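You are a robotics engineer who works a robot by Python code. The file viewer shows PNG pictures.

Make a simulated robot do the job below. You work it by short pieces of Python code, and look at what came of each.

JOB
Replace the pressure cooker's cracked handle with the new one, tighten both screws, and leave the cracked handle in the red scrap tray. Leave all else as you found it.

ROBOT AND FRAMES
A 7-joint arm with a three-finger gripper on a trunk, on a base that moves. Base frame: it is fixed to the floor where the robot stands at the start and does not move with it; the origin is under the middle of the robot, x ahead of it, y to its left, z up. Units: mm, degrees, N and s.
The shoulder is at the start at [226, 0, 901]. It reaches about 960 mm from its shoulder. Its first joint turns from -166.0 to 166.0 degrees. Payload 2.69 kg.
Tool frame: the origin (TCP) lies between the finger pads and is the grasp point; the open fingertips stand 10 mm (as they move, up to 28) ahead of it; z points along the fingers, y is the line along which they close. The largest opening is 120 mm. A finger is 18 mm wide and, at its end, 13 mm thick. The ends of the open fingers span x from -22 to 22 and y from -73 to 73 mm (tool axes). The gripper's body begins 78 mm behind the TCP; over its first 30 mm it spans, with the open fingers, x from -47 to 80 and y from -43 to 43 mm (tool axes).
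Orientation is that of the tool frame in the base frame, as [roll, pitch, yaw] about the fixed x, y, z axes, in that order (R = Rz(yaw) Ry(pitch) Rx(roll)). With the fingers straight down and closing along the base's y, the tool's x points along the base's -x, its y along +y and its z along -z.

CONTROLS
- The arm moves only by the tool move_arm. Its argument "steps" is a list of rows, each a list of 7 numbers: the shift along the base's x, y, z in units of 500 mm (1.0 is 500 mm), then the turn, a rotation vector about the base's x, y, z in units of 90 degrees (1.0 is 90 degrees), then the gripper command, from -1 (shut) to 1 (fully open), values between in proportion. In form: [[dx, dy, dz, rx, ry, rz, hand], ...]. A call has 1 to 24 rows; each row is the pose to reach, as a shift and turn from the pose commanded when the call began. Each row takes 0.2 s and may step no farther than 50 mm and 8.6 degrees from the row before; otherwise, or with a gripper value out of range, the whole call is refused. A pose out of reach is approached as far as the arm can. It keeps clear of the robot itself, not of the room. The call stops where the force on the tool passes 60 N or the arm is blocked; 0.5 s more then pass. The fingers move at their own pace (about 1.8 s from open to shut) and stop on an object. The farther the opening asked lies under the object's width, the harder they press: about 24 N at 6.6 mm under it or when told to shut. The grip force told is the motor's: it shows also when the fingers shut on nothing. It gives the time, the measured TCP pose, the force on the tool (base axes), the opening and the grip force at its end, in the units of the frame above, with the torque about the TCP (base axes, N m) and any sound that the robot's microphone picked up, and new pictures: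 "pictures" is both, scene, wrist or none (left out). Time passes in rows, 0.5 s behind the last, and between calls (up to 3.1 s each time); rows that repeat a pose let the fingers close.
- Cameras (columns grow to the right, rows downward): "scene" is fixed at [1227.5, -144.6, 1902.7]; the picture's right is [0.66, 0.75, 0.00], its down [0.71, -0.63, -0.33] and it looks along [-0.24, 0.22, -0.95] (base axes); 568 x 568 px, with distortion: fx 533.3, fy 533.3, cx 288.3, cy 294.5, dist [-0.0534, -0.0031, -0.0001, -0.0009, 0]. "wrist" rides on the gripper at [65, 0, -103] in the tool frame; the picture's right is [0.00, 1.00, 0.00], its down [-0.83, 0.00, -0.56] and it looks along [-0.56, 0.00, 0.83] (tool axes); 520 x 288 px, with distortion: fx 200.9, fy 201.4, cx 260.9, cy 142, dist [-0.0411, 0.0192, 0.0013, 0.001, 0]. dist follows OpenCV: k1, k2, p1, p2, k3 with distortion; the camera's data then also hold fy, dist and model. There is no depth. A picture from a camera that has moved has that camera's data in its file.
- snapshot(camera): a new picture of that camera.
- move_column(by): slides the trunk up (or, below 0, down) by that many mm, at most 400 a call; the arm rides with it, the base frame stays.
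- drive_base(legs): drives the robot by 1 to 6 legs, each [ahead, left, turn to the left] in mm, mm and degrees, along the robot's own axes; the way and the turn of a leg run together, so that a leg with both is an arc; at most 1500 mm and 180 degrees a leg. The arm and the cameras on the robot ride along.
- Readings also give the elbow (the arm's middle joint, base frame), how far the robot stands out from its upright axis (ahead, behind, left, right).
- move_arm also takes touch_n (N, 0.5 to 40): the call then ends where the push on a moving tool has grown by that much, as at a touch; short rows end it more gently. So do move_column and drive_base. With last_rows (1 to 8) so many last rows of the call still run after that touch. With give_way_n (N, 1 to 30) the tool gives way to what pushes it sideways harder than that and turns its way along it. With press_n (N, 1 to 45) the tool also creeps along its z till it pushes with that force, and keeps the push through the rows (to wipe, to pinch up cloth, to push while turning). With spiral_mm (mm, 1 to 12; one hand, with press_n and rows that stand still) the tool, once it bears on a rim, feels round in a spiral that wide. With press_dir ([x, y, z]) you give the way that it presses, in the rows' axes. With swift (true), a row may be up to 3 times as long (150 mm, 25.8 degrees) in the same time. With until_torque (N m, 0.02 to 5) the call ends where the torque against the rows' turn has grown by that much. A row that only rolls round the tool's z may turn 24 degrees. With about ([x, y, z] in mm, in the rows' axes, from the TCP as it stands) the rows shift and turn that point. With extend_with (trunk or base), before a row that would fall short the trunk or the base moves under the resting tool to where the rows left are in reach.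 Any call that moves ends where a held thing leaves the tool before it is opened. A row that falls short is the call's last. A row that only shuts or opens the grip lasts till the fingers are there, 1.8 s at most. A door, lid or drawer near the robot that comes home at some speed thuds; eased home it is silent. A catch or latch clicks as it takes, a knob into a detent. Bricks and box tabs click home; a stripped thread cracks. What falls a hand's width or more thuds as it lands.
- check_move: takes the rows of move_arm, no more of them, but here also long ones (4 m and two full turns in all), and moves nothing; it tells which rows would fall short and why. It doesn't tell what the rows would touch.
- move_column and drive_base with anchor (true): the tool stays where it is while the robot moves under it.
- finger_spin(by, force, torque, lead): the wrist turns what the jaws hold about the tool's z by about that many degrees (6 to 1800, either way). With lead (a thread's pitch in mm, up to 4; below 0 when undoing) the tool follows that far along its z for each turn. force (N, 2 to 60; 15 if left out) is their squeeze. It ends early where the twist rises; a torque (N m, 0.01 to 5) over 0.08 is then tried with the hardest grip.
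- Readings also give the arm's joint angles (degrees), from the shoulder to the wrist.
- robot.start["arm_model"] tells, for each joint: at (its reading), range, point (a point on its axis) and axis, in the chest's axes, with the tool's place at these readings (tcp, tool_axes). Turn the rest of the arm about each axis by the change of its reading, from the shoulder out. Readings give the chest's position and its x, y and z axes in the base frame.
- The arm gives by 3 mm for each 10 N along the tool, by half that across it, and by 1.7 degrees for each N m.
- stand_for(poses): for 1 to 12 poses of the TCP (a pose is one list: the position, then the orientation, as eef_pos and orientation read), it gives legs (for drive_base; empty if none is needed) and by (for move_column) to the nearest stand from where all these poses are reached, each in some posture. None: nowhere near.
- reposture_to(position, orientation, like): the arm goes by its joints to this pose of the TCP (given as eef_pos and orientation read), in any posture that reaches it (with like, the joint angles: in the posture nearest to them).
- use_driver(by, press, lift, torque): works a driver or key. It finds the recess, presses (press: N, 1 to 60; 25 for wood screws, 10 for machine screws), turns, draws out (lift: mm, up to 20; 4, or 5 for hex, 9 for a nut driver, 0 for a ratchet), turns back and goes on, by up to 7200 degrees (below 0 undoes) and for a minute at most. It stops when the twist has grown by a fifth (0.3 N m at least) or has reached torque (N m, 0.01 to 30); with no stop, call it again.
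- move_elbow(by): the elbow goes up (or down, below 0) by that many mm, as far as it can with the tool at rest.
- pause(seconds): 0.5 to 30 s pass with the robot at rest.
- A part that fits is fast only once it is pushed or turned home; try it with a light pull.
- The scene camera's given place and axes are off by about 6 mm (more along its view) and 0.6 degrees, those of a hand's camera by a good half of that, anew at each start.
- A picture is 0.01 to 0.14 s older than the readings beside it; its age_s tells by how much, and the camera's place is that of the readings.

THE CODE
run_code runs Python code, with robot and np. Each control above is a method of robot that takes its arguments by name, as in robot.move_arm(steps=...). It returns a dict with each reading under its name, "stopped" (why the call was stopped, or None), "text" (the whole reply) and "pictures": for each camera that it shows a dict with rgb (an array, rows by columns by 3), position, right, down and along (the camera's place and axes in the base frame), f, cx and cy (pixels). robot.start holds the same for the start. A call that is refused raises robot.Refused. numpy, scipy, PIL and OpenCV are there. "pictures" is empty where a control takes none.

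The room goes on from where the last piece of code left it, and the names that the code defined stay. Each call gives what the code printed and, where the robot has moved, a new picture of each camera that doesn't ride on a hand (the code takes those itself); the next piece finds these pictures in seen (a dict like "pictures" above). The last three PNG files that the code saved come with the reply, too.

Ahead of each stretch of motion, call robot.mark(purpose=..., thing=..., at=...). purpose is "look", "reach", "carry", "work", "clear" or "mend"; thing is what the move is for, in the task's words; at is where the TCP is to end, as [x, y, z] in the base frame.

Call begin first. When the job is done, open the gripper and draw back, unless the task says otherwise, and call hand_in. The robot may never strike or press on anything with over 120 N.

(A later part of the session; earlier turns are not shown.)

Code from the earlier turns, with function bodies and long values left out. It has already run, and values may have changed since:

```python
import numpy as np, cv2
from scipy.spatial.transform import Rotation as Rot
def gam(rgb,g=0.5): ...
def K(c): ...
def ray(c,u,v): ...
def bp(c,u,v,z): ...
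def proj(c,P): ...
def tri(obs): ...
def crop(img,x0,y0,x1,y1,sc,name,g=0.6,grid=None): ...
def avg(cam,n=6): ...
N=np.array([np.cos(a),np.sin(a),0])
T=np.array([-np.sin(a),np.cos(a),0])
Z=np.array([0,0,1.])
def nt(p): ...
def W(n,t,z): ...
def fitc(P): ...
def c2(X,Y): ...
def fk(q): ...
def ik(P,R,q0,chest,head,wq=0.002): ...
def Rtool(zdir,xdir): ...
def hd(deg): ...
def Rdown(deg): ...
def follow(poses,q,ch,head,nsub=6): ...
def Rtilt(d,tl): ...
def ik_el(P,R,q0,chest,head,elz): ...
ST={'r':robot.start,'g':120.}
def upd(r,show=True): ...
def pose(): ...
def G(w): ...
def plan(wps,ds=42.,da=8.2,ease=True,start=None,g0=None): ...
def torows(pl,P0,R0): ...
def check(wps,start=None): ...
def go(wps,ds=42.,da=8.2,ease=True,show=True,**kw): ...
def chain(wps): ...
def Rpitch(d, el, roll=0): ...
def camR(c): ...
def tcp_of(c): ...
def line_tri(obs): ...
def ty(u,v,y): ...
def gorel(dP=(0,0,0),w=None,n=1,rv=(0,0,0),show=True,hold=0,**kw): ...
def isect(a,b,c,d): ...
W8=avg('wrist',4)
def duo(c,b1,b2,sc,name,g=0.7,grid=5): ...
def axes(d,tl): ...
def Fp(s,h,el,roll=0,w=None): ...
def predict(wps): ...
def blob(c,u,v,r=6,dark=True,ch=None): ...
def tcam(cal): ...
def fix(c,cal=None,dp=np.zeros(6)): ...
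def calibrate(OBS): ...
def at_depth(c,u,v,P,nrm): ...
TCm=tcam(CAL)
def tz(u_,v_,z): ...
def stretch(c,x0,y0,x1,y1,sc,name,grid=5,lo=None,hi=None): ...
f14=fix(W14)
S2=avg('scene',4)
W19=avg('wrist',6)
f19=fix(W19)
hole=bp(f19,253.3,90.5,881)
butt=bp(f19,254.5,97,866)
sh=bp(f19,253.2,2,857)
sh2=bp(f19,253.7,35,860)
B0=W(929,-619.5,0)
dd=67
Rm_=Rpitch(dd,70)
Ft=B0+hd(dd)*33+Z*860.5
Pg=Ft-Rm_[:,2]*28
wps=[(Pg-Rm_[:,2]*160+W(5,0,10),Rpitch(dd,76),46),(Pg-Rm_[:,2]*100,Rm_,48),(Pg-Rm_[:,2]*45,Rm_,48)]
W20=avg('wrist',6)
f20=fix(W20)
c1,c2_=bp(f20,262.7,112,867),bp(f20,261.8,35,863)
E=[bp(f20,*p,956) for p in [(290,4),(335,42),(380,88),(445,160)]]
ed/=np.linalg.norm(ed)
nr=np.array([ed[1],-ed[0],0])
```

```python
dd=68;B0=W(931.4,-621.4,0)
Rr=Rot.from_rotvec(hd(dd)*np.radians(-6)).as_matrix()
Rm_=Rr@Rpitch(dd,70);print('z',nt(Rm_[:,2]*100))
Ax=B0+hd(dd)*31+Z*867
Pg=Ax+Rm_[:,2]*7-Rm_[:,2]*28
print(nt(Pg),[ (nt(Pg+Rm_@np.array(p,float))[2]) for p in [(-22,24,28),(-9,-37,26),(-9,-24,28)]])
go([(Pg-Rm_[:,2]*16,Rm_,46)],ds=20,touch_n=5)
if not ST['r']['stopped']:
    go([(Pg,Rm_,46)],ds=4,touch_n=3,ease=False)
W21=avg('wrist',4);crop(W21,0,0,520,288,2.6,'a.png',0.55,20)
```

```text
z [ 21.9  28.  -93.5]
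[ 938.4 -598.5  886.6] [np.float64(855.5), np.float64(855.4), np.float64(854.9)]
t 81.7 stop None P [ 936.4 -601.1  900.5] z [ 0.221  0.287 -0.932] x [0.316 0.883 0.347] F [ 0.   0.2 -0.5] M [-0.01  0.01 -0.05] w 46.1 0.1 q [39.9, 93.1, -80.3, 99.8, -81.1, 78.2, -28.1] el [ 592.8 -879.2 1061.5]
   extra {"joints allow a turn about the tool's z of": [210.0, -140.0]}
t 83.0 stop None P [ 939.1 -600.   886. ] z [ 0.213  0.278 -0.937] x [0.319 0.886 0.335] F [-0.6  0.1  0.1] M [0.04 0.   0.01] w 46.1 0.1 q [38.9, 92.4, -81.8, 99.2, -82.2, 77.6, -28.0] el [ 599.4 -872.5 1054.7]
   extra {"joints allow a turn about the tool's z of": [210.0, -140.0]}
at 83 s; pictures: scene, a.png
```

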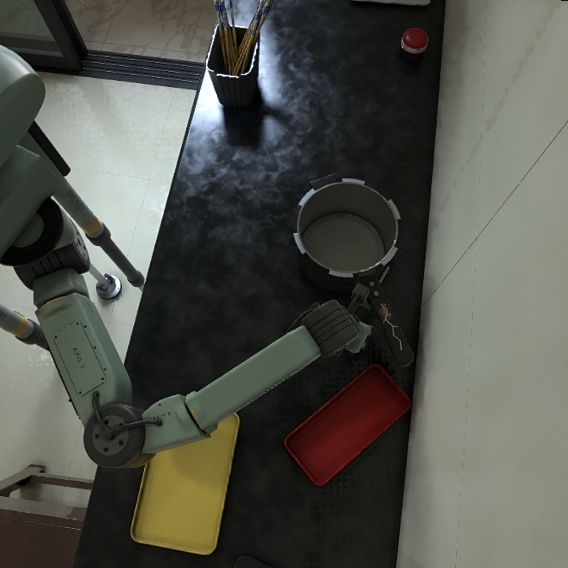

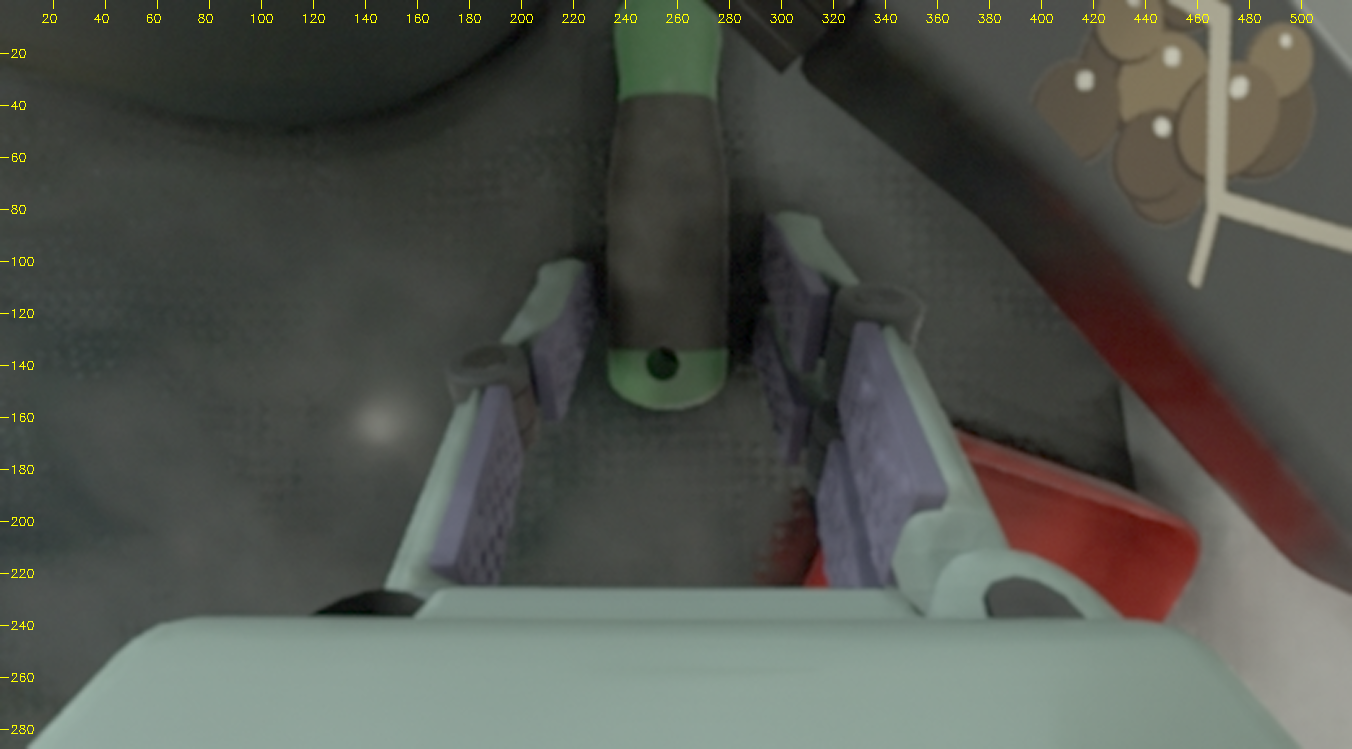

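```python
P,R=pose()
gorel(R@np.array([0,-2.5,2.0]),n=2,touch_n=3)
gorel(w=0,n=1,hold=1)
W22=avg('wrist',4);crop(W22,0,0,520,288,2.6,'a.png',0.55,20)
f22=fix(W22);f21=fix(W21)
print('hole',[(nt(a),b) for a,b in [tri([(f20,259.5,110.3),(f21,254.3,139.2)])]])
P,R=tcp_of(W22)
for z in (866,868): print(R.T@(bp(f22,260,140,z)-P),R.T@(bp(f22,260,40,z-4.5)-P))
```

```text
t 83.8 stop None P [ 937.4 -598.9  884.8] z [ 0.215  0.277 -0.937] x [0.319 0.886 0.335] F [-0.7  0.6 -0.9] M [ 0.    0.   -0.01] w 46.1 0.1 q [39.2, 92.4, -81.9, 99.8, -82.4, 77.4, -27.6] el [ 595.  -872.5 1056.2]
   extra {"joints allow a turn about the tool's z of": [210.0, -140.0]}
t 84.8 stop None P [ 937.5 -599.   884.8] z [ 0.215  0.277 -0.937] x [0.319 0.886 0.335] F [ 1.1 -1.2  0.9] M [ 0.   -0.03 -0.03] w 32.6 23.3 q [39.2, 92.4, -81.9, 99.8, -82.4, 77.4, -27.6] el [ 595.  -872.5 1056.2]
   extra {'mean force': [0.06, 0.08, 0.09], "joints allow a turn about the tool's z of": [210.0, -140.0]}
hole [(array([ 934.5, -607.1,  870.4]), array([0.27, 0.27]))]
[-15.21000443   0.33902634  14.23460014] [46.13424681  0.18533138 41.03177872]
[-14.08813017   0.34921892  12.502625  ] [46.36347558  0.19735153 38.97974282]
at 85 s; pictures: scene, a.png
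```

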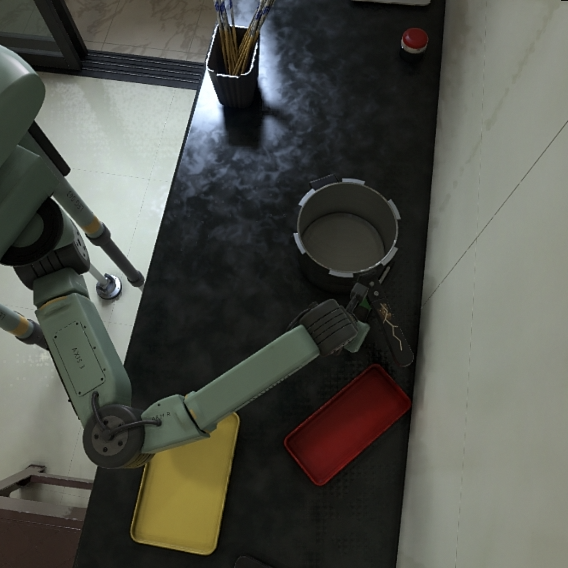

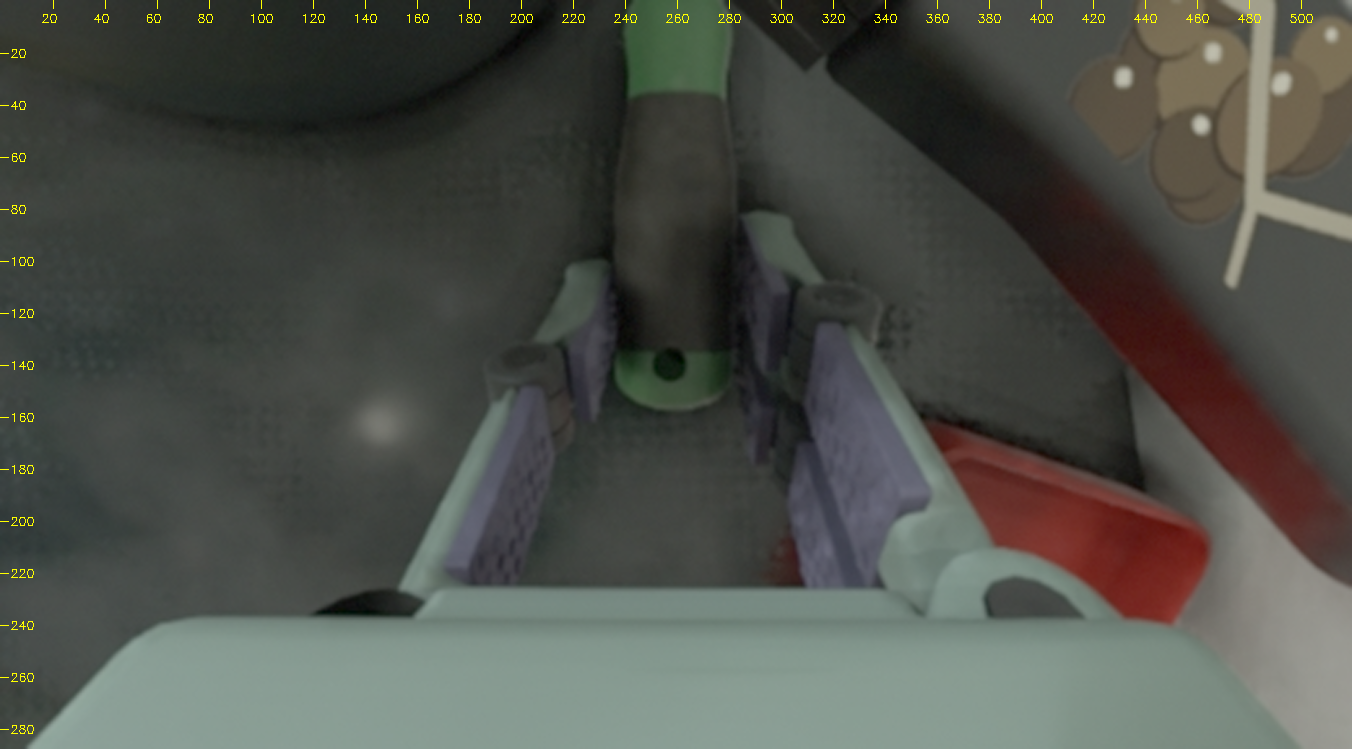

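```python
P,R=pose()
AXp=np.array([24.2,0.3,31.6]);TIPt=np.array([-15,0.3,14.5])+189.5*np.array([0.917,0,0.4])
Rp=Rpitch(17.5,80.7);Pp=W(854.5,-834.5,893.2)-Rp@AXp
wps=[(P+Z*22-hd(68)*14,R,None),(P+Z*50-hd(68)*80,Rpitch(68,70),None),(P+Z*58-hd(68)*150+W(-8,0,0),Rpitch(66,70),None),(W(838,-812,952),Rpitch(42,73),None),(Pp+Z*26,Rpitch(20,79),None),(Pp+Z*14,Rp,None)]
for p,r_,g in plan(wps,ds=36): print(nt(p),'tip',nt(p+r_@TIPt))
print(chain(wps))
```

```text
[ 933.9 -607.8  901.9] tip [1004.2 -442.2  870.6]
[ 923.4 -635.   921.9] tip [ 992.6 -468.9  890.9]
[ 910.6 -666.3  933.3] tip [ 978.6 -499.6  902.6]
[ 894.8 -697.9  938.5] tip [ 964.7 -531.9  908. ]
[ 877.9 -729.2  941.8] tip [ 950.5 -564.4  911.2]
[ 863.1 -758.5  945.6] tip [ 952.6 -602.7  912.8]
[ 849.8 -785.8  949.5] tip [ 959.9 -644.6  913.5]
[ 839.7 -807.8  951.9] tip [ 968.2 -684.   912.7]
[ 833.6 -823.5  951.7] tip [ 976.6 -719.2  906.9]
[ 828.8 -836.8  950.2] tip [ 983.2 -753.8  898.7]
[ 826.8 -842.9  946.7] tip [ 989.2 -782.7  888.7]
[ 826.8 -842.9  934.5] tip [ 990.2 -791.7  871. ]
every row is in reach
at 85 s; pictures: scene
```

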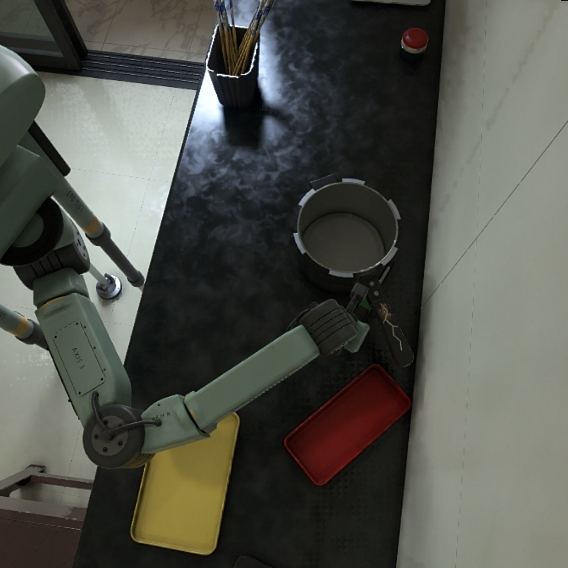

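```python
o=hd(-22)*4
wps=[(P+Z*18-hd(68)*14+o*.7,R,None),(P+Z*46-hd(68)*80+o,Rpitch(67,70),None),(P+Z*58-hd(68)*150+W(-3,0,0),Rpitch(65,70),None),(W(838,-812,952),Rpitch(42,73),None),(Pp+Z*26,Rpitch(20,79),None),(Pp+Z*14,Rp,None)]
robot.mark(purpose='mend',thing='screwdriver',at=list(Pp))
ST['g']=0
go(wps,ds=30)
W23=avg('wrist',4);crop(W23,0,0,520,288,2.6,'a.png',0.6,20)
```

```text
t 87.9 stop None P [ 826.9 -841.8  934.5] z [ 0.152  0.048 -0.987] x [0.941 0.297 0.16 ] F [ 0.9 -0.9 -1.1] M [-0.01  0.07 -0.03] w 32.6 24.2 q [66.3, 101.9, -80.2, 102.3, -76.5, 87.5, 1.0] el [ 440.5 -933.6 1116.8]
   extra {"joints allow a turn about the tool's z of": [180.0, -170.0]}
at 88 s; pictures: scene, a.png
```

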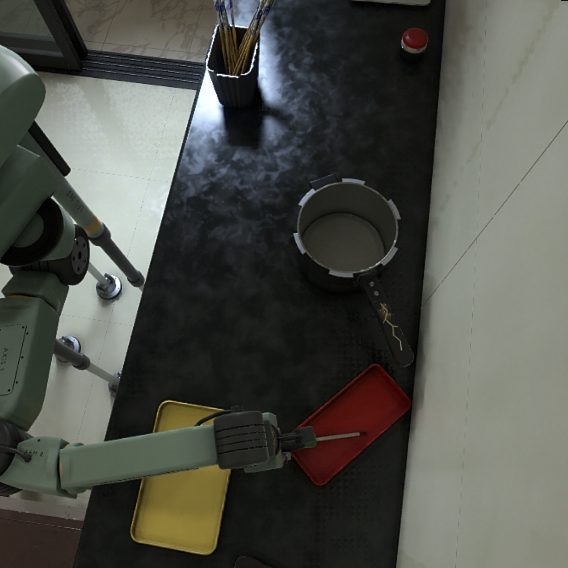

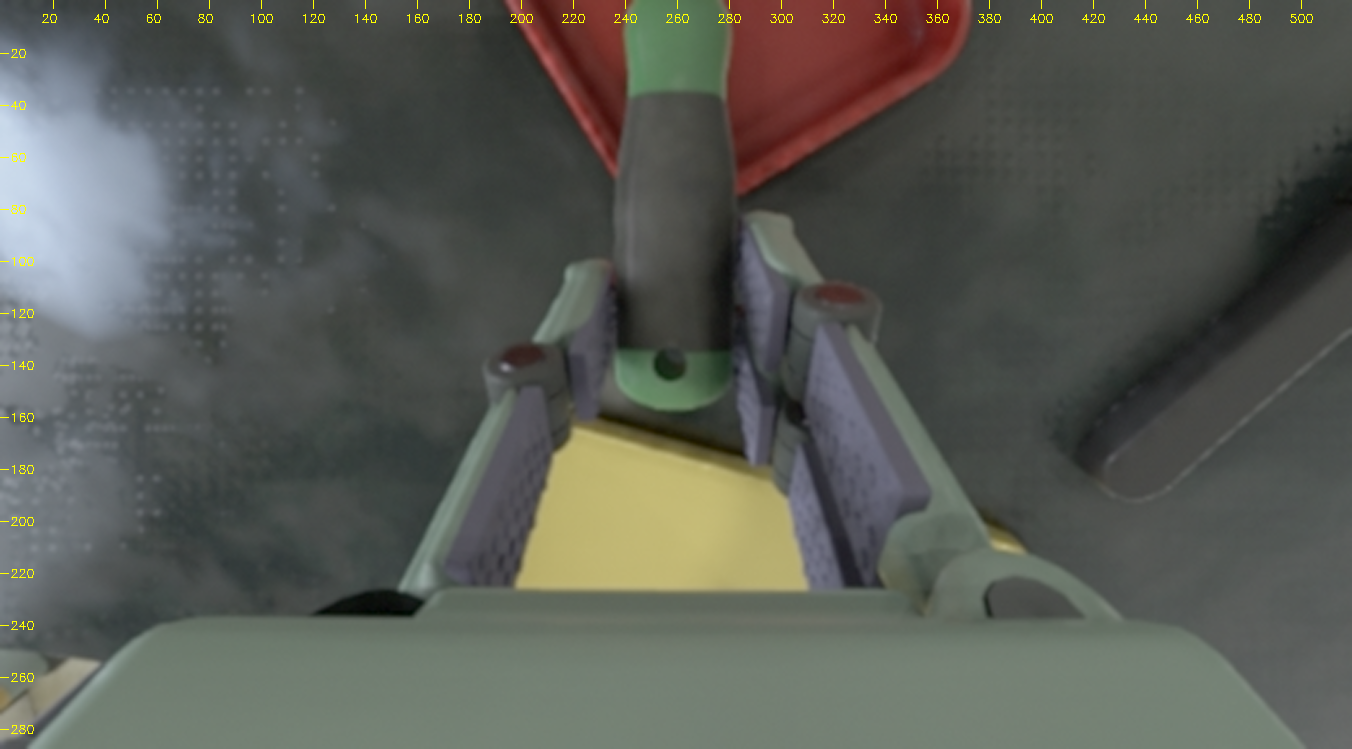

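```python
f23=fix(W23);f8=fix(W8)
for c,pts in [(f8,[(163,1),(232,91),(315,95),(380,64)]),(f23,[(194,1),(235,66),(286,73),(355,31.5)])]:
    a_,b_,c_,d_=[bp(c,*p,876) for p in pts];print(nt(a_),nt(b_),nt(c_),nt(d_),'corner',nt(isect(a_,b_,c_,d_)))
P,R=tcp_of(W23);print('axis58',nt(P+R@AXp))
```

```text
[ 887.6 -769.4  876. ] [ 846.8 -816.8  876. ] [ 862.5 -874.1  876. ] [ 896.3 -903.2  876. ] corner [ 825.2 -841.8  876. ]
[ 887.  -772.2  876. ] [ 852.3 -812.5  876. ] [ 859.7 -854.   876. ] [ 904.8 -894.   876. ] corner [ 835.3 -832.3  876. ]
axis58 [ 853.4 -833.7  907.8]
at 88 s; pictures: none, as the robot has not moved
```

```python
gorel(W(1.4,2,-7),n=1,show=False)
r=gorel(-Z*14,n=6,touch_n=2.5)
Ppl,Rpl=pose();print('axis58',nt(Ppl+Rpl@AXp))
if r['stopped']:
    ST['g']=34
    gorel(W(0,0,0.3),w=42,n=2,hold=1)
W24=avg('wrist',4);crop(W24,0,0,520,288,2.6,'a.png',0.6,20)
```

```text
t 90.0 stop stopped in row 5: the force on the tool changed by as much as was asked; the commanded pose now lies on the row's line, as far along as the tool got P [ 827.4 -839.6  919.2] z [ 0.154  0.049 -0.987] x [0.941 0.297 0.162] F [-0.4 -0.5  0.6] M [ 0.01  0.01 -0.04] w 32.6 23.6 q [66.3, 100.8, -81.5, 103.2, -77.8, 86.1, 1.5] el [ 443.  -935.1 1108.2]
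   extra {"joints allow a turn about the tool's z of": [180.0, -170.0], 'stopped in row 5': "the force on the tool changed by as much as was asked; the commanded pose now lies on the row's line, as far along as the tool got"}
axis58 [ 855.1 -831.2  891.9]
t 91.2 stop None P [ 826.5 -839.6  919.8] z [ 0.154  0.049 -0.987] x [0.941 0.297 0.162] F [ 0.4 -0.6 -0.2] M [ 0.02 -0.01  0.01] w 41.5 0.0 q [66.3, 100.9, -81.5, 103.2, -77.7, 86.2, 1.4] el [ 443.  -935.1 1108.2]
   extra {"joints allow a turn about the tool's z of": [180.0, -170.0]}
at 91 s; pictures: scene, a.png
```

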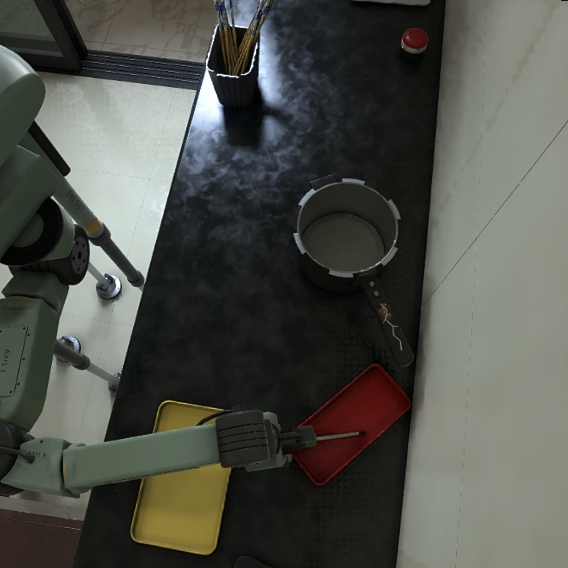

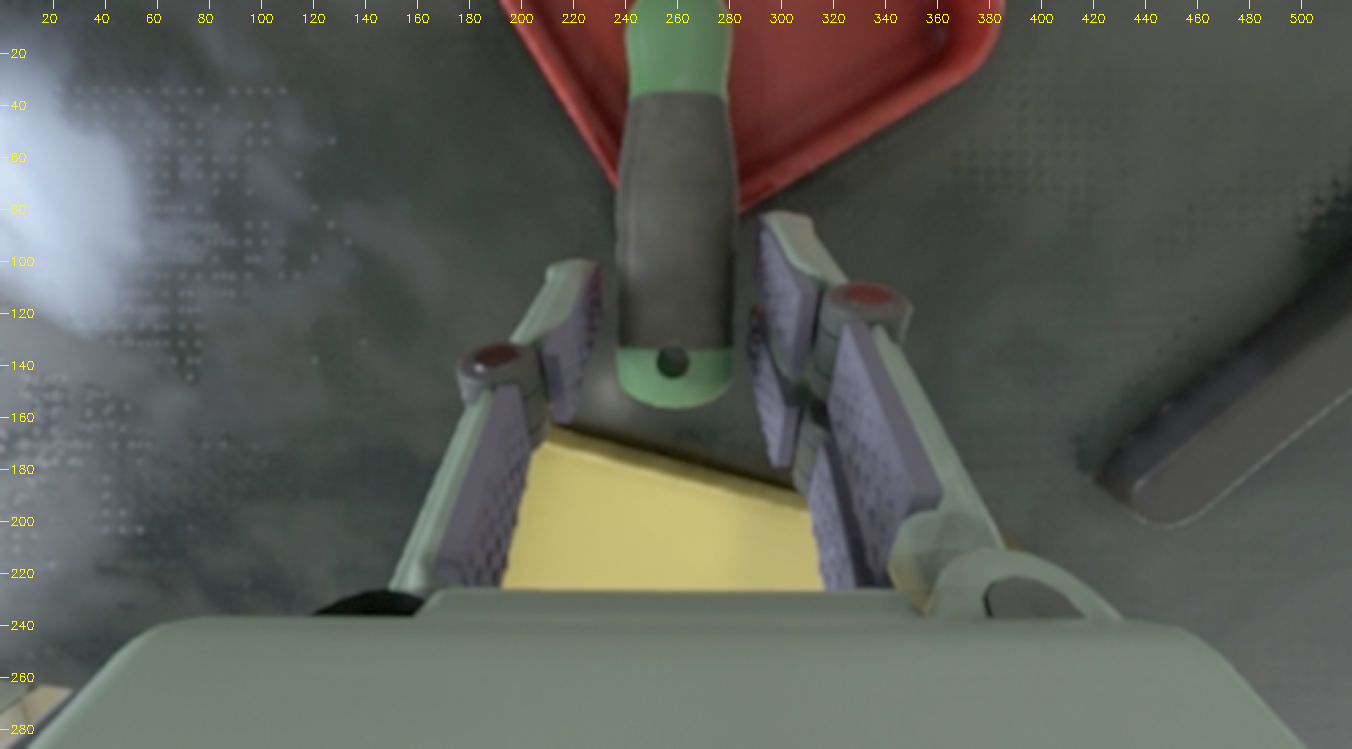

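```python
A0=W(855,-831.5,892.2);dD=17.5;tl=14.0
go([Fp(-32,4,62,0,46),Fp(-36,4,35,-3,46),Fp(-30,3,tl+0.5,-5,46)])
W25=avg('wrist',6);crop(W25,210,40,320,185,8,'a.png',0.7,10)
```

```text
t 93.6 stop None P [ 805.9 -847.7  910.6] z [ 0.926  0.282 -0.251] x [0.213 0.159 0.964] F [ 0.1  0.  -0.3] M [-0.    0.01  0.02] w 46.5 0.0 q [101.4, 55.0, -82.5, 124.9, -86.4, 44.2, -33.4] el [ 257.4 -858.4  833.3]
   extra {"joints allow a turn about the tool's z of": [330.0, -130.0]}
at 94 s; pictures: scene, a.png
```

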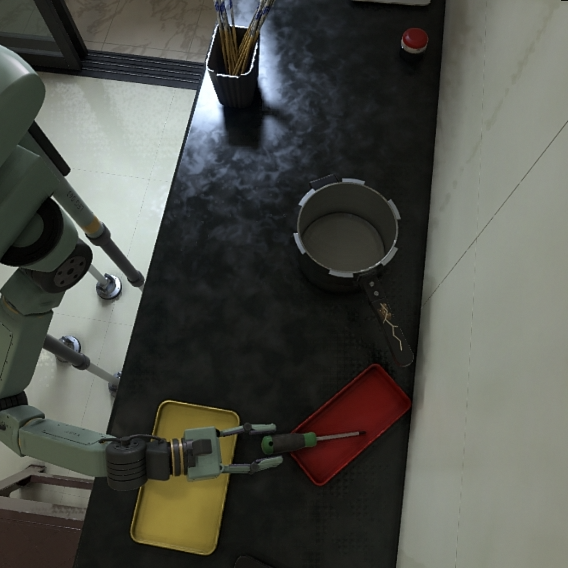

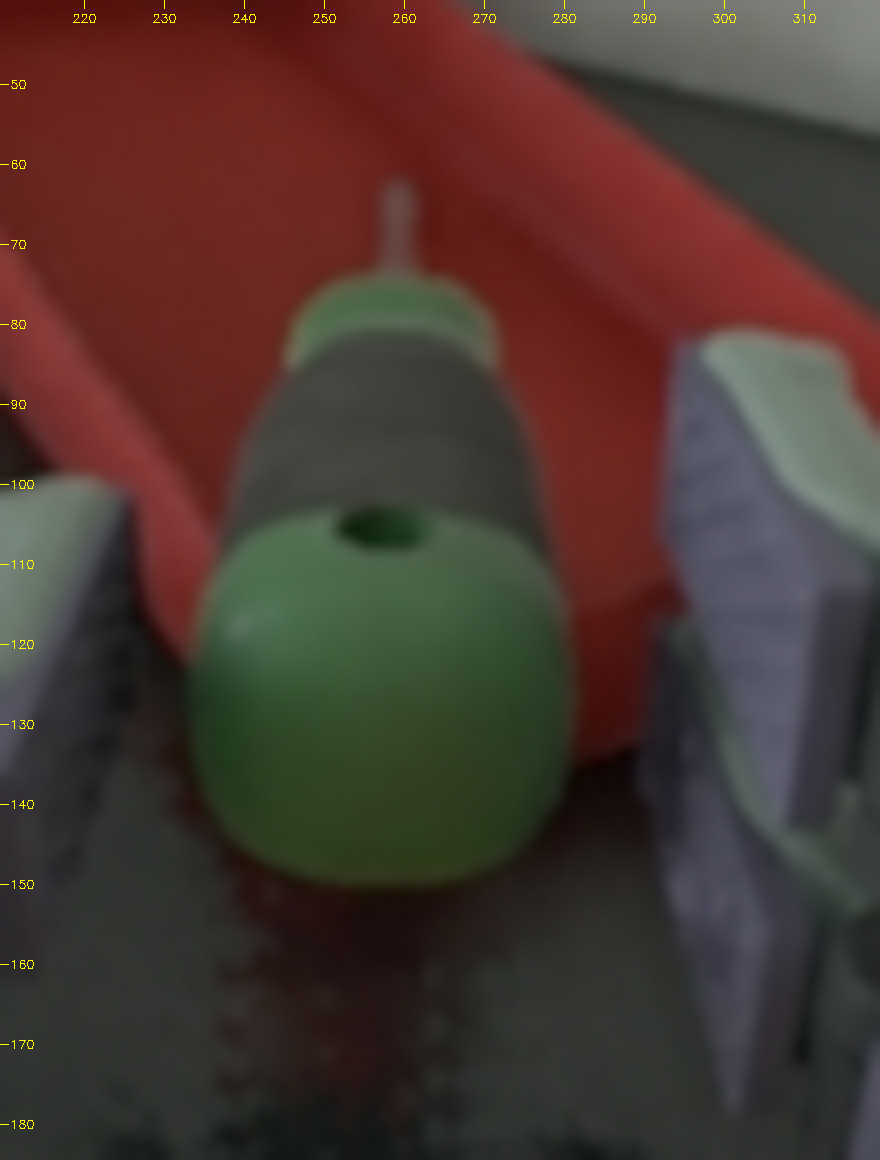

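```python
for z in (8,11,14,17): print(z,tz(233.2,129,z),tz(281.4,127,z),'hole',tz(257.5,105.4,z),'tip',tz(259.3,63.3,z+189.5))
f25=fix(W25);P,R=tcp_of(W25)
Ah2=A0-axes(dD,tl)[0]*42.7;print('expected',R.T@(Ah2-P),R.T@(Ah2+axes(dD,tl)[0]*189.5-P))
cn=W(835.3,-832.3,876);dr=(W(904.8,-894,876)-cn);dr/=np.linalg.norm(dr)
for s in (15,20,25,30,35,40): print(s,np.round(R.T@(cn+dr*s-P),1))
print([np.round(R.T@(bp(f25,*p,876)-P),1) for p in [(283,114),(292,111.5)]])
```

```text
8 [ -2.7 -17.1   8. ] [-1.1 14.2  8. ] hole [13.8 -1.1  8. ] tip [ -2.   -1.7 197.5]
11 [ -4.4 -17.6  11. ] [-2.8 14.6 11. ] hole [12.5 -1.2 11. ] tip [ -2.6  -1.8 200.5]
14 [ -6.1 -18.1  14. ] [-4.5 14.9 14. ] hole [11.2 -1.2 14. ] tip [ -3.3  -1.8 203.5]
17 [ -7.8 -18.5  17. ] [-6.2 15.3 17. ] hole [10.  -1.3 17. ] tip [ -3.9  -1.8 206.5]
expected [-5.39818505 -2.29860968 12.44051228] [ -3.78033383  -3.20091746 201.9314577 ]
15 [-24.2   3.6  48.3]
20 [-23.9   7.9  50.8]
25 [-23.6  12.2  53.3]
30 [-23.4  16.6  55.8]
35 [-23.1  20.9  58.3]
40 [-22.8  25.2  60.8]
[array([-20.6,  21.9,  68.1]), array([-20.2,  31.1,  72.9])]
at 94 s; pictures: none, as the robot has not moved
```

```python
P,R=pose()
gorel(R@np.array([-3.2,-1.6,12]),w=42,n=2,show=False)
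gorel(R@np.array([0,0,13.5]),n=3,touch_n=2)
W26=avg('wrist',4);crop(W26,210,40,320,185,8,'a.png',0.7,10)
```

```text
t 95.7 stop None P [ 828.5 -838.6  900.5] z [ 0.924  0.287 -0.253] x [0.214 0.16  0.964] F [-0.2 -0.1 -0.5] M [-0.06  0.04 -0.03] w 42.2 0.0 q [98.1, 54.8, -83.6, 123.7, -89.9, 42.1, -31.4] el [ 274.5 -865.   830.4]
   extra {"joints allow a turn about the tool's z of": [330.0, -140.0]}
at 96 s; pictures: scene, a.png
```

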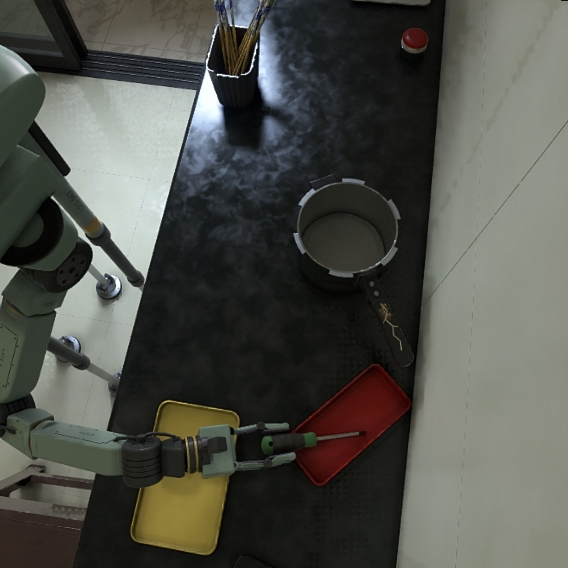

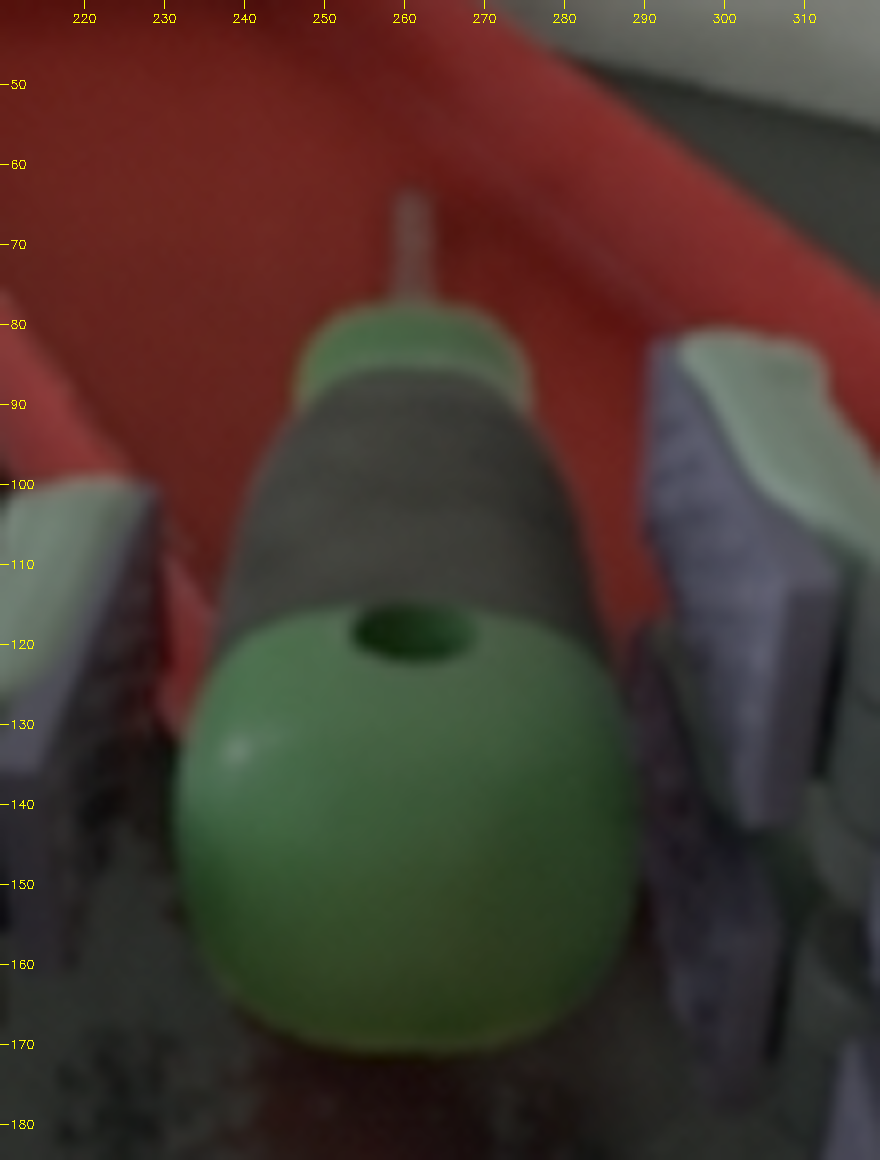

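```python
P,R=pose()
gorel(R@np.array([0,0,3.]),w=38,n=1,show=False)
gorel(w=0,n=1,hold=1)
W27=avg('wrist',8);crop(W27,210,40,320,185,8,'a.png',0.7,10)
DRV_REST=tcp_of(W27);print(nt(DRV_REST[0]))
```

```text
t 97.5 stop None P [ 829.5 -839.3  899.9] z [ 0.926  0.286 -0.248] x [0.21  0.157 0.965] F [ 0.2 -0.7  1.4] M [-0.03 -0.02 -0.01] w 31.9 23.9 q [97.8, 54.9, -83.6, 123.5, -90.3, 41.8, -31.2] el [ 275.7 -867.9  830.9]
   extra {'mean force': [0.44, -0.3, 0.64], "joints allow a turn about the tool's z of": [200.0, -140.0]}
[ 830.8 -839.3  899.7]
at 98 s; pictures: scene, a.png
```

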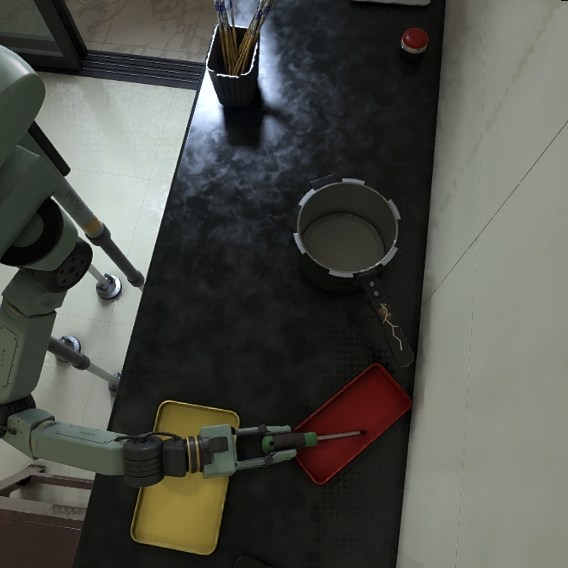

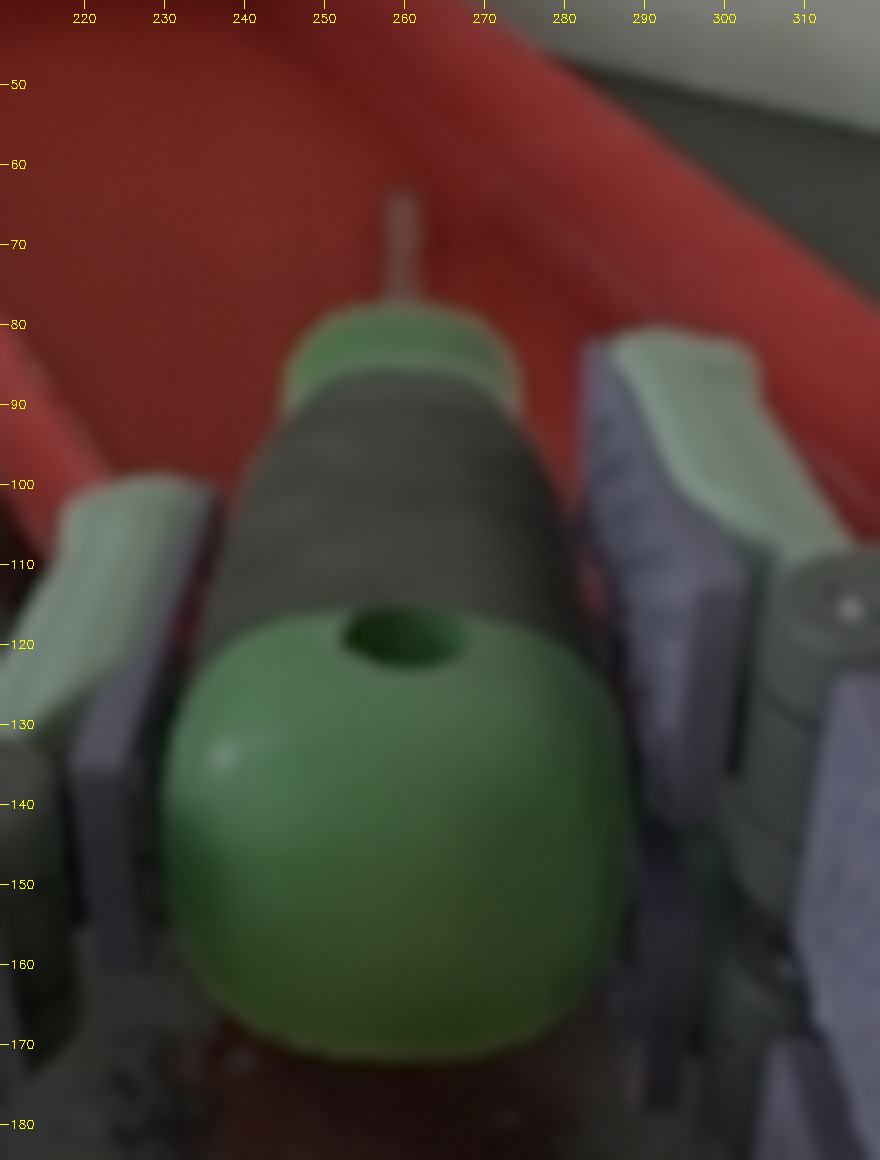

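```python
print(tz(260,64.8,177.5),tz(229.8,143,-13),tz(288.5,143,-13))
TIP=tz(260,64.8,178.).astype(float)
SC2=W(971.4,-544.2,962);SC1=W(960.4,-526.2,962)
def Rlean(d,lean): return Rot.from_rotvec(-T*np.radians(lean)).as_matrix()@Rpitch(d,90)
Rs=Rlean(60,2);print(nt(Rs[:,2]*100))
P,R=pose()
wps=[(P+Z*35-hd(17)*8,Rpitch(17,16,-5),None),(W(808,-848,1015),Rpitch(19,30,-3),None),(W(820,-790,1115),Rpitch(35,66),None),(W(880,-680,1152),Rpitch(52,86),None),(SC2+Z*16+W(-22,-30,0)-Rs@TIP,Rs,None),(SC2+Z*7-Rs@TIP,Rs,None)]
print(chain(wps))
robot.mark(purpose='carry',thing='screwdriver',at=list(wps[-1][0]))
ST['g']=0
go(wps)
W28=avg('wrist',10);stretch(W28,230,35,290,85,18,'a.png')
f28=fix(W28);P,R=tcp_of(W28)
print('s2 px',proj(f28,SC2-Z*2),'s1 px',proj(f28,SC1-Z*2),'tip px',proj(TCm,TIP),'tip',nt(P+R@TIP))
```

```text
[  0.3  -0.6 177.5] [  0.4 -16.3 -13. ] [  0.5  16.3 -13. ]
[  3.5   0.  -99.9]
every row is in reach
t 101.2 stop None P [ 966.1 -545.6 1145.4] z [ 0.03  -0.003 -1.   ] x [0.498 0.867 0.012] F [-0.   0.1  0. ] M [-0.02  0.04  0.01] w 31.9 23.7 q [7.6, 121.3, -83.3, 53.2, -68.4, 111.6, -27.8] el [ 666.9 -692.8 1229.6]
   extra {"joints allow a turn about the tool's z of": [200.0, -140.0]}
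s2 px [258.64471906  61.67384169] s1 px [244.98925761  53.94951875] tip px [260.00819926  64.79568546] tip [ 971.6 -547.3  967.8]
at 101 s; pictures: scene, a.png
```

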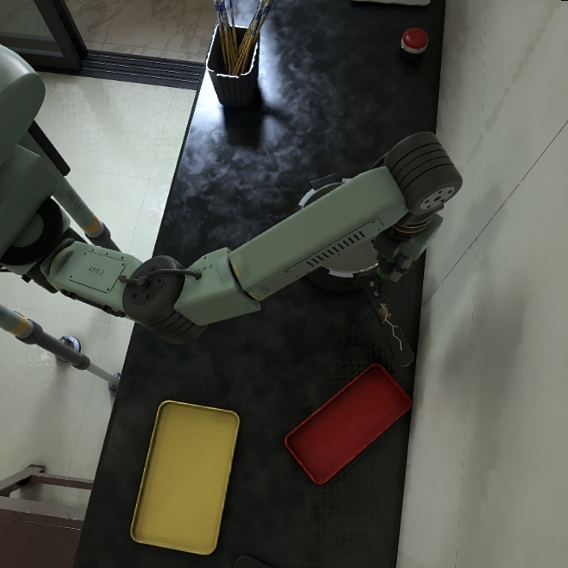

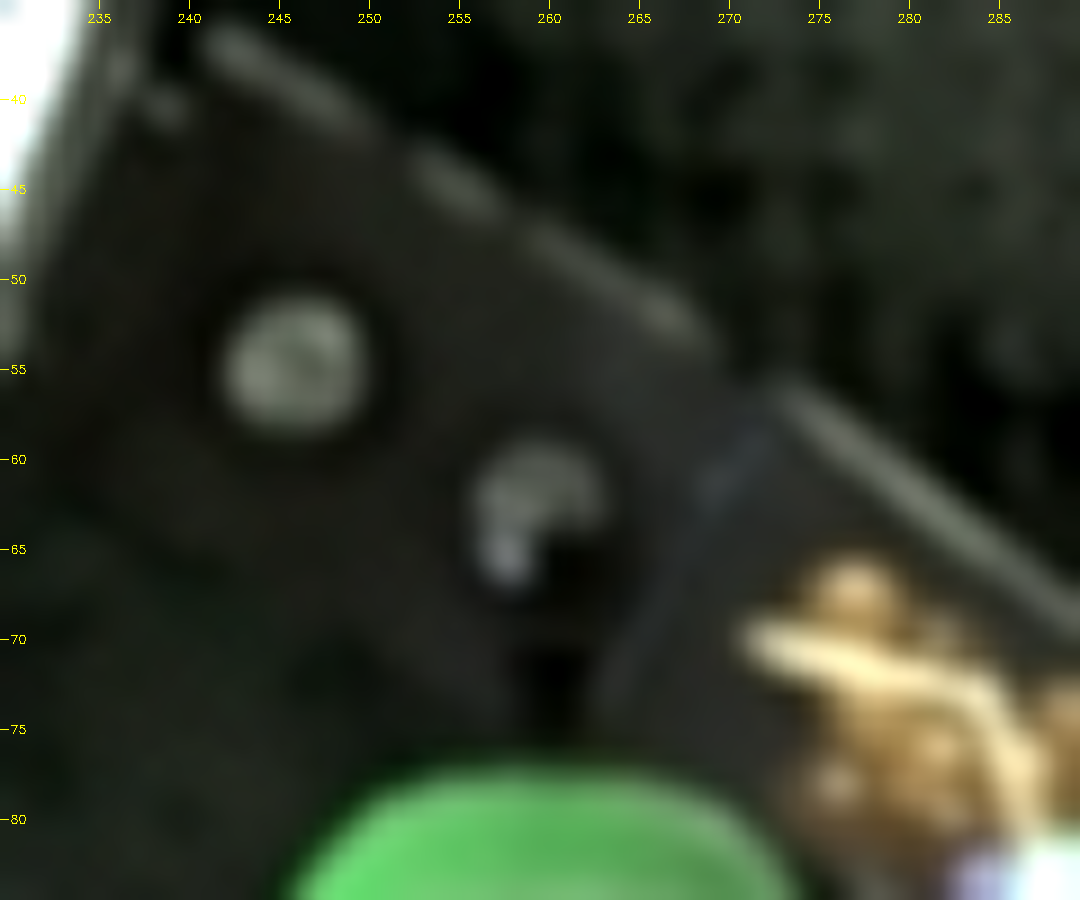

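```python
gorel(R@np.array([1.0,-1.0,1.5]),n=1,show=False)
robot.mark(purpose='work',thing='outer screw',at=list(SC2-Rs@TIP))
r=upd(robot.use_driver(by=-720,press=9,lift=4));print(r['text'])
W29=avg('wrist',8);crop(W29,0,0,520,288,2.6,'a.png',0.6,20);stretch(W29,225,35,295,90,16,'b.png')
```

```text
t 162.0 stop None P [ 965.3 -544.7 1146.1] z [ 0.034  0.001 -0.999] x [-0.901  0.433 -0.03 ] F [ 0.1  0.1 -1.6] M [0.02 0.01 0.03] w 31.9 24.0 q [7.0, 116.8, -74.2, 53.6, -76.8, 116.0, -120.2] el [ 678.6 -697.1 1206.4]
   extra {'turned': -678.0}
t: 162.0
eef_pos: [1093.0, 184.2, 1146.1]
orientation: [179.1, 1.7, -166.7]
ft_force: [0.0, 0.1, -1.6]
wrist_torque: [0.01, 0.02, 0.03]
grip_width: 31.9
grip_force: 24.0
joint angles: [7.0, 116.8, -74.2, 53.6, -76.8, 116.0, -120.2]
elbow: [966.1, -114.7, 1206.4]
trunk travel left (down, up): [-613.0, 0.0]
robot x, y, heading: [448.5, -291.7, 19.5]
stands out: [811.0, 306.0, 306.0, 306.0]
chest position: [569.6, -250.1, 1037.3]
chest axes: [[0.9419, 0.336, 0.0], [-0.336, 0.9419, 0.0], [0.0, 0.0, 1.0]]
turned: -678.0
at 162 s; pictures: scene, a.png, b.png
```

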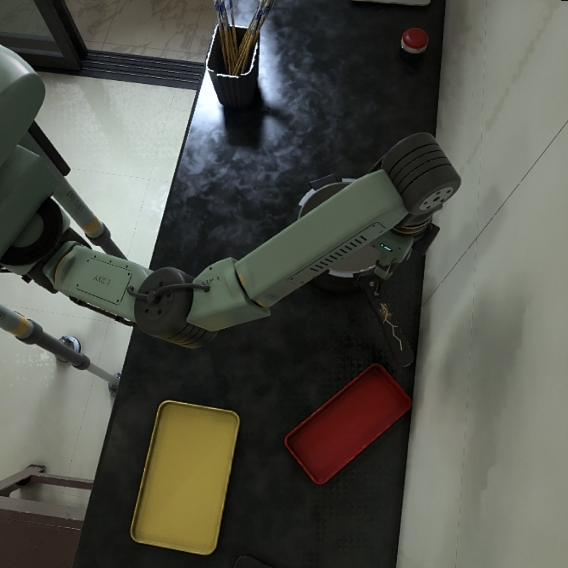

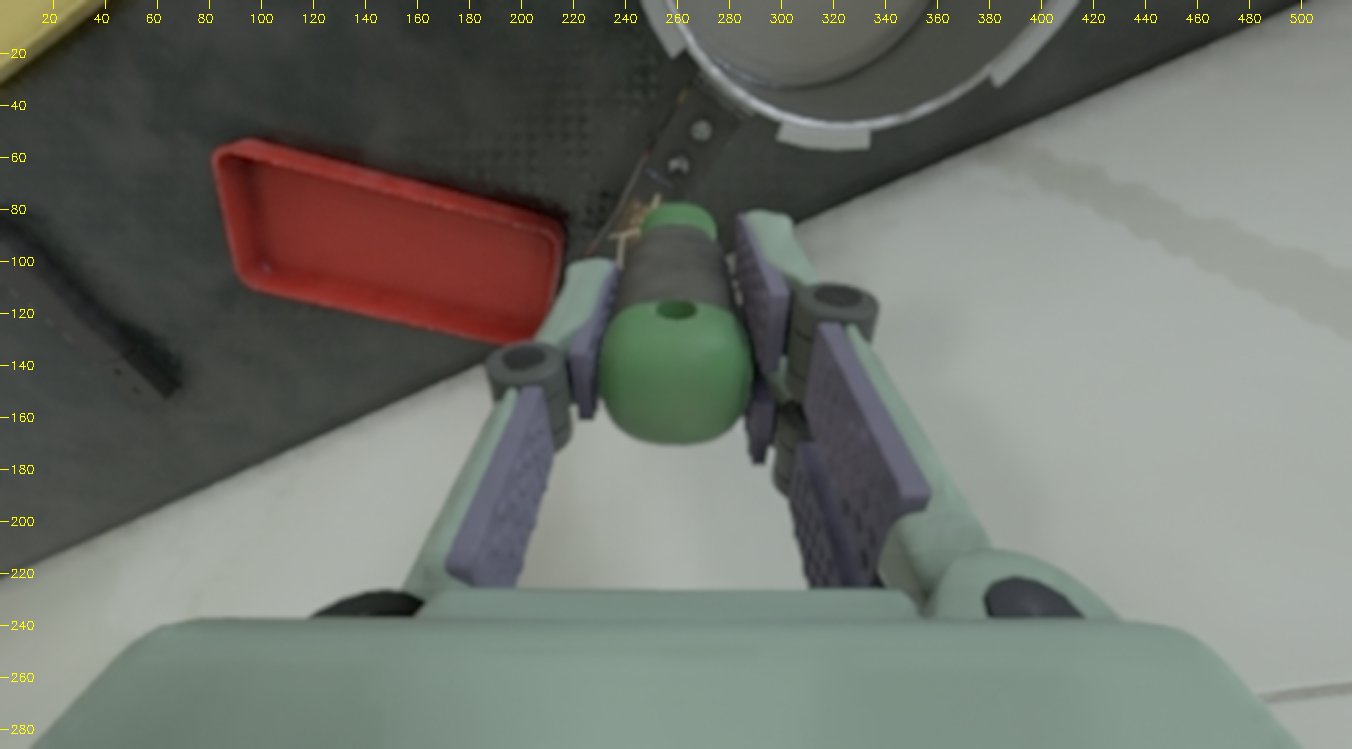

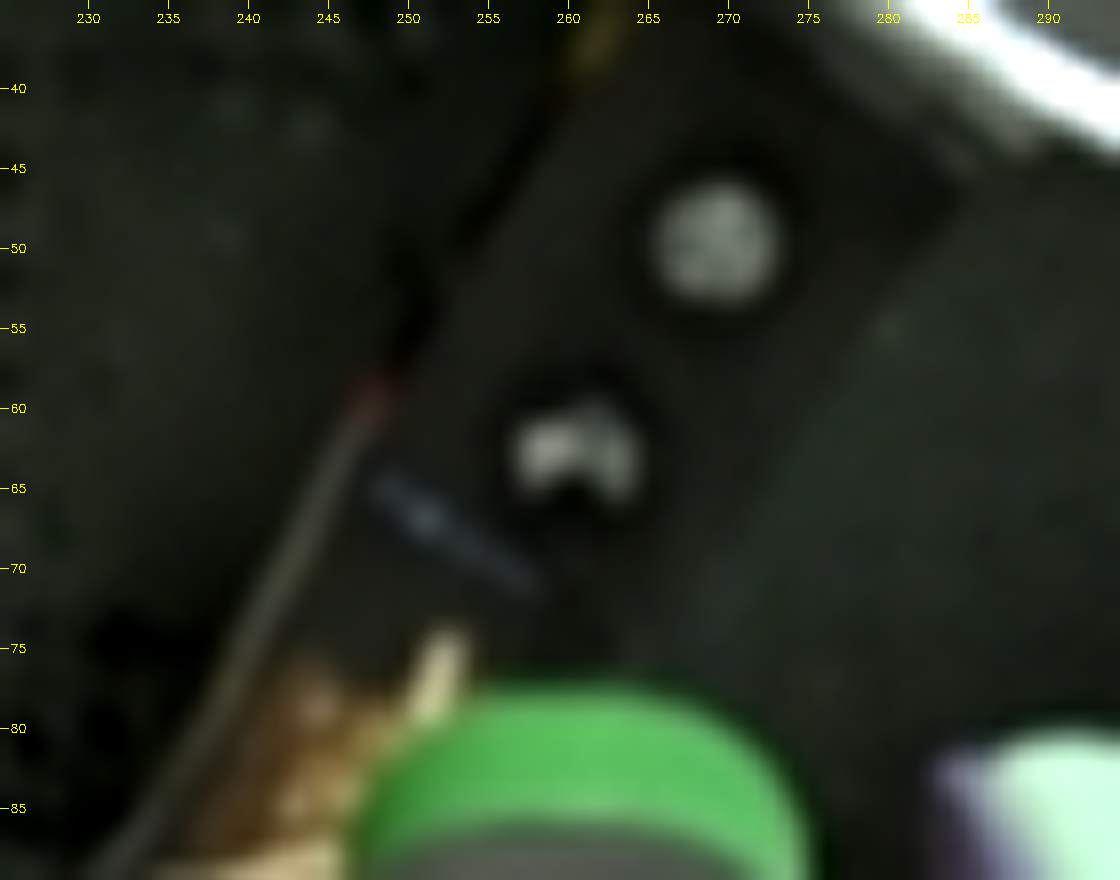

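```python
r=upd(robot.use_driver(by=-1440,press=8,lift=4))
W30=avg('wrist',8);stretch(W30,225,35,295,90,16,'b.png')
print(nt(tcp_of(W29)[0]),nt(tcp_of(W30)[0]))
```

```text
t 212.3 stop None P [ 966.5 -546.3 1148.1] z [ 0.03  -0.003 -1.   ] x [-0.703  0.711 -0.023] F [ 0.7 -0.8  0. ] M [-0.01  0.01  0.  ] w 31.9 23.4 q [6.8, 117.1, -75.0, 53.2, -76.4, 115.8, -100.9] el [ 677.9 -696.  1210.5]
   extra {'turned': -912.0}
[ 966.2 -545.7 1145.4] [ 966.2 -545.3 1148.6]
at 212 s; pictures: scene, b.png
```

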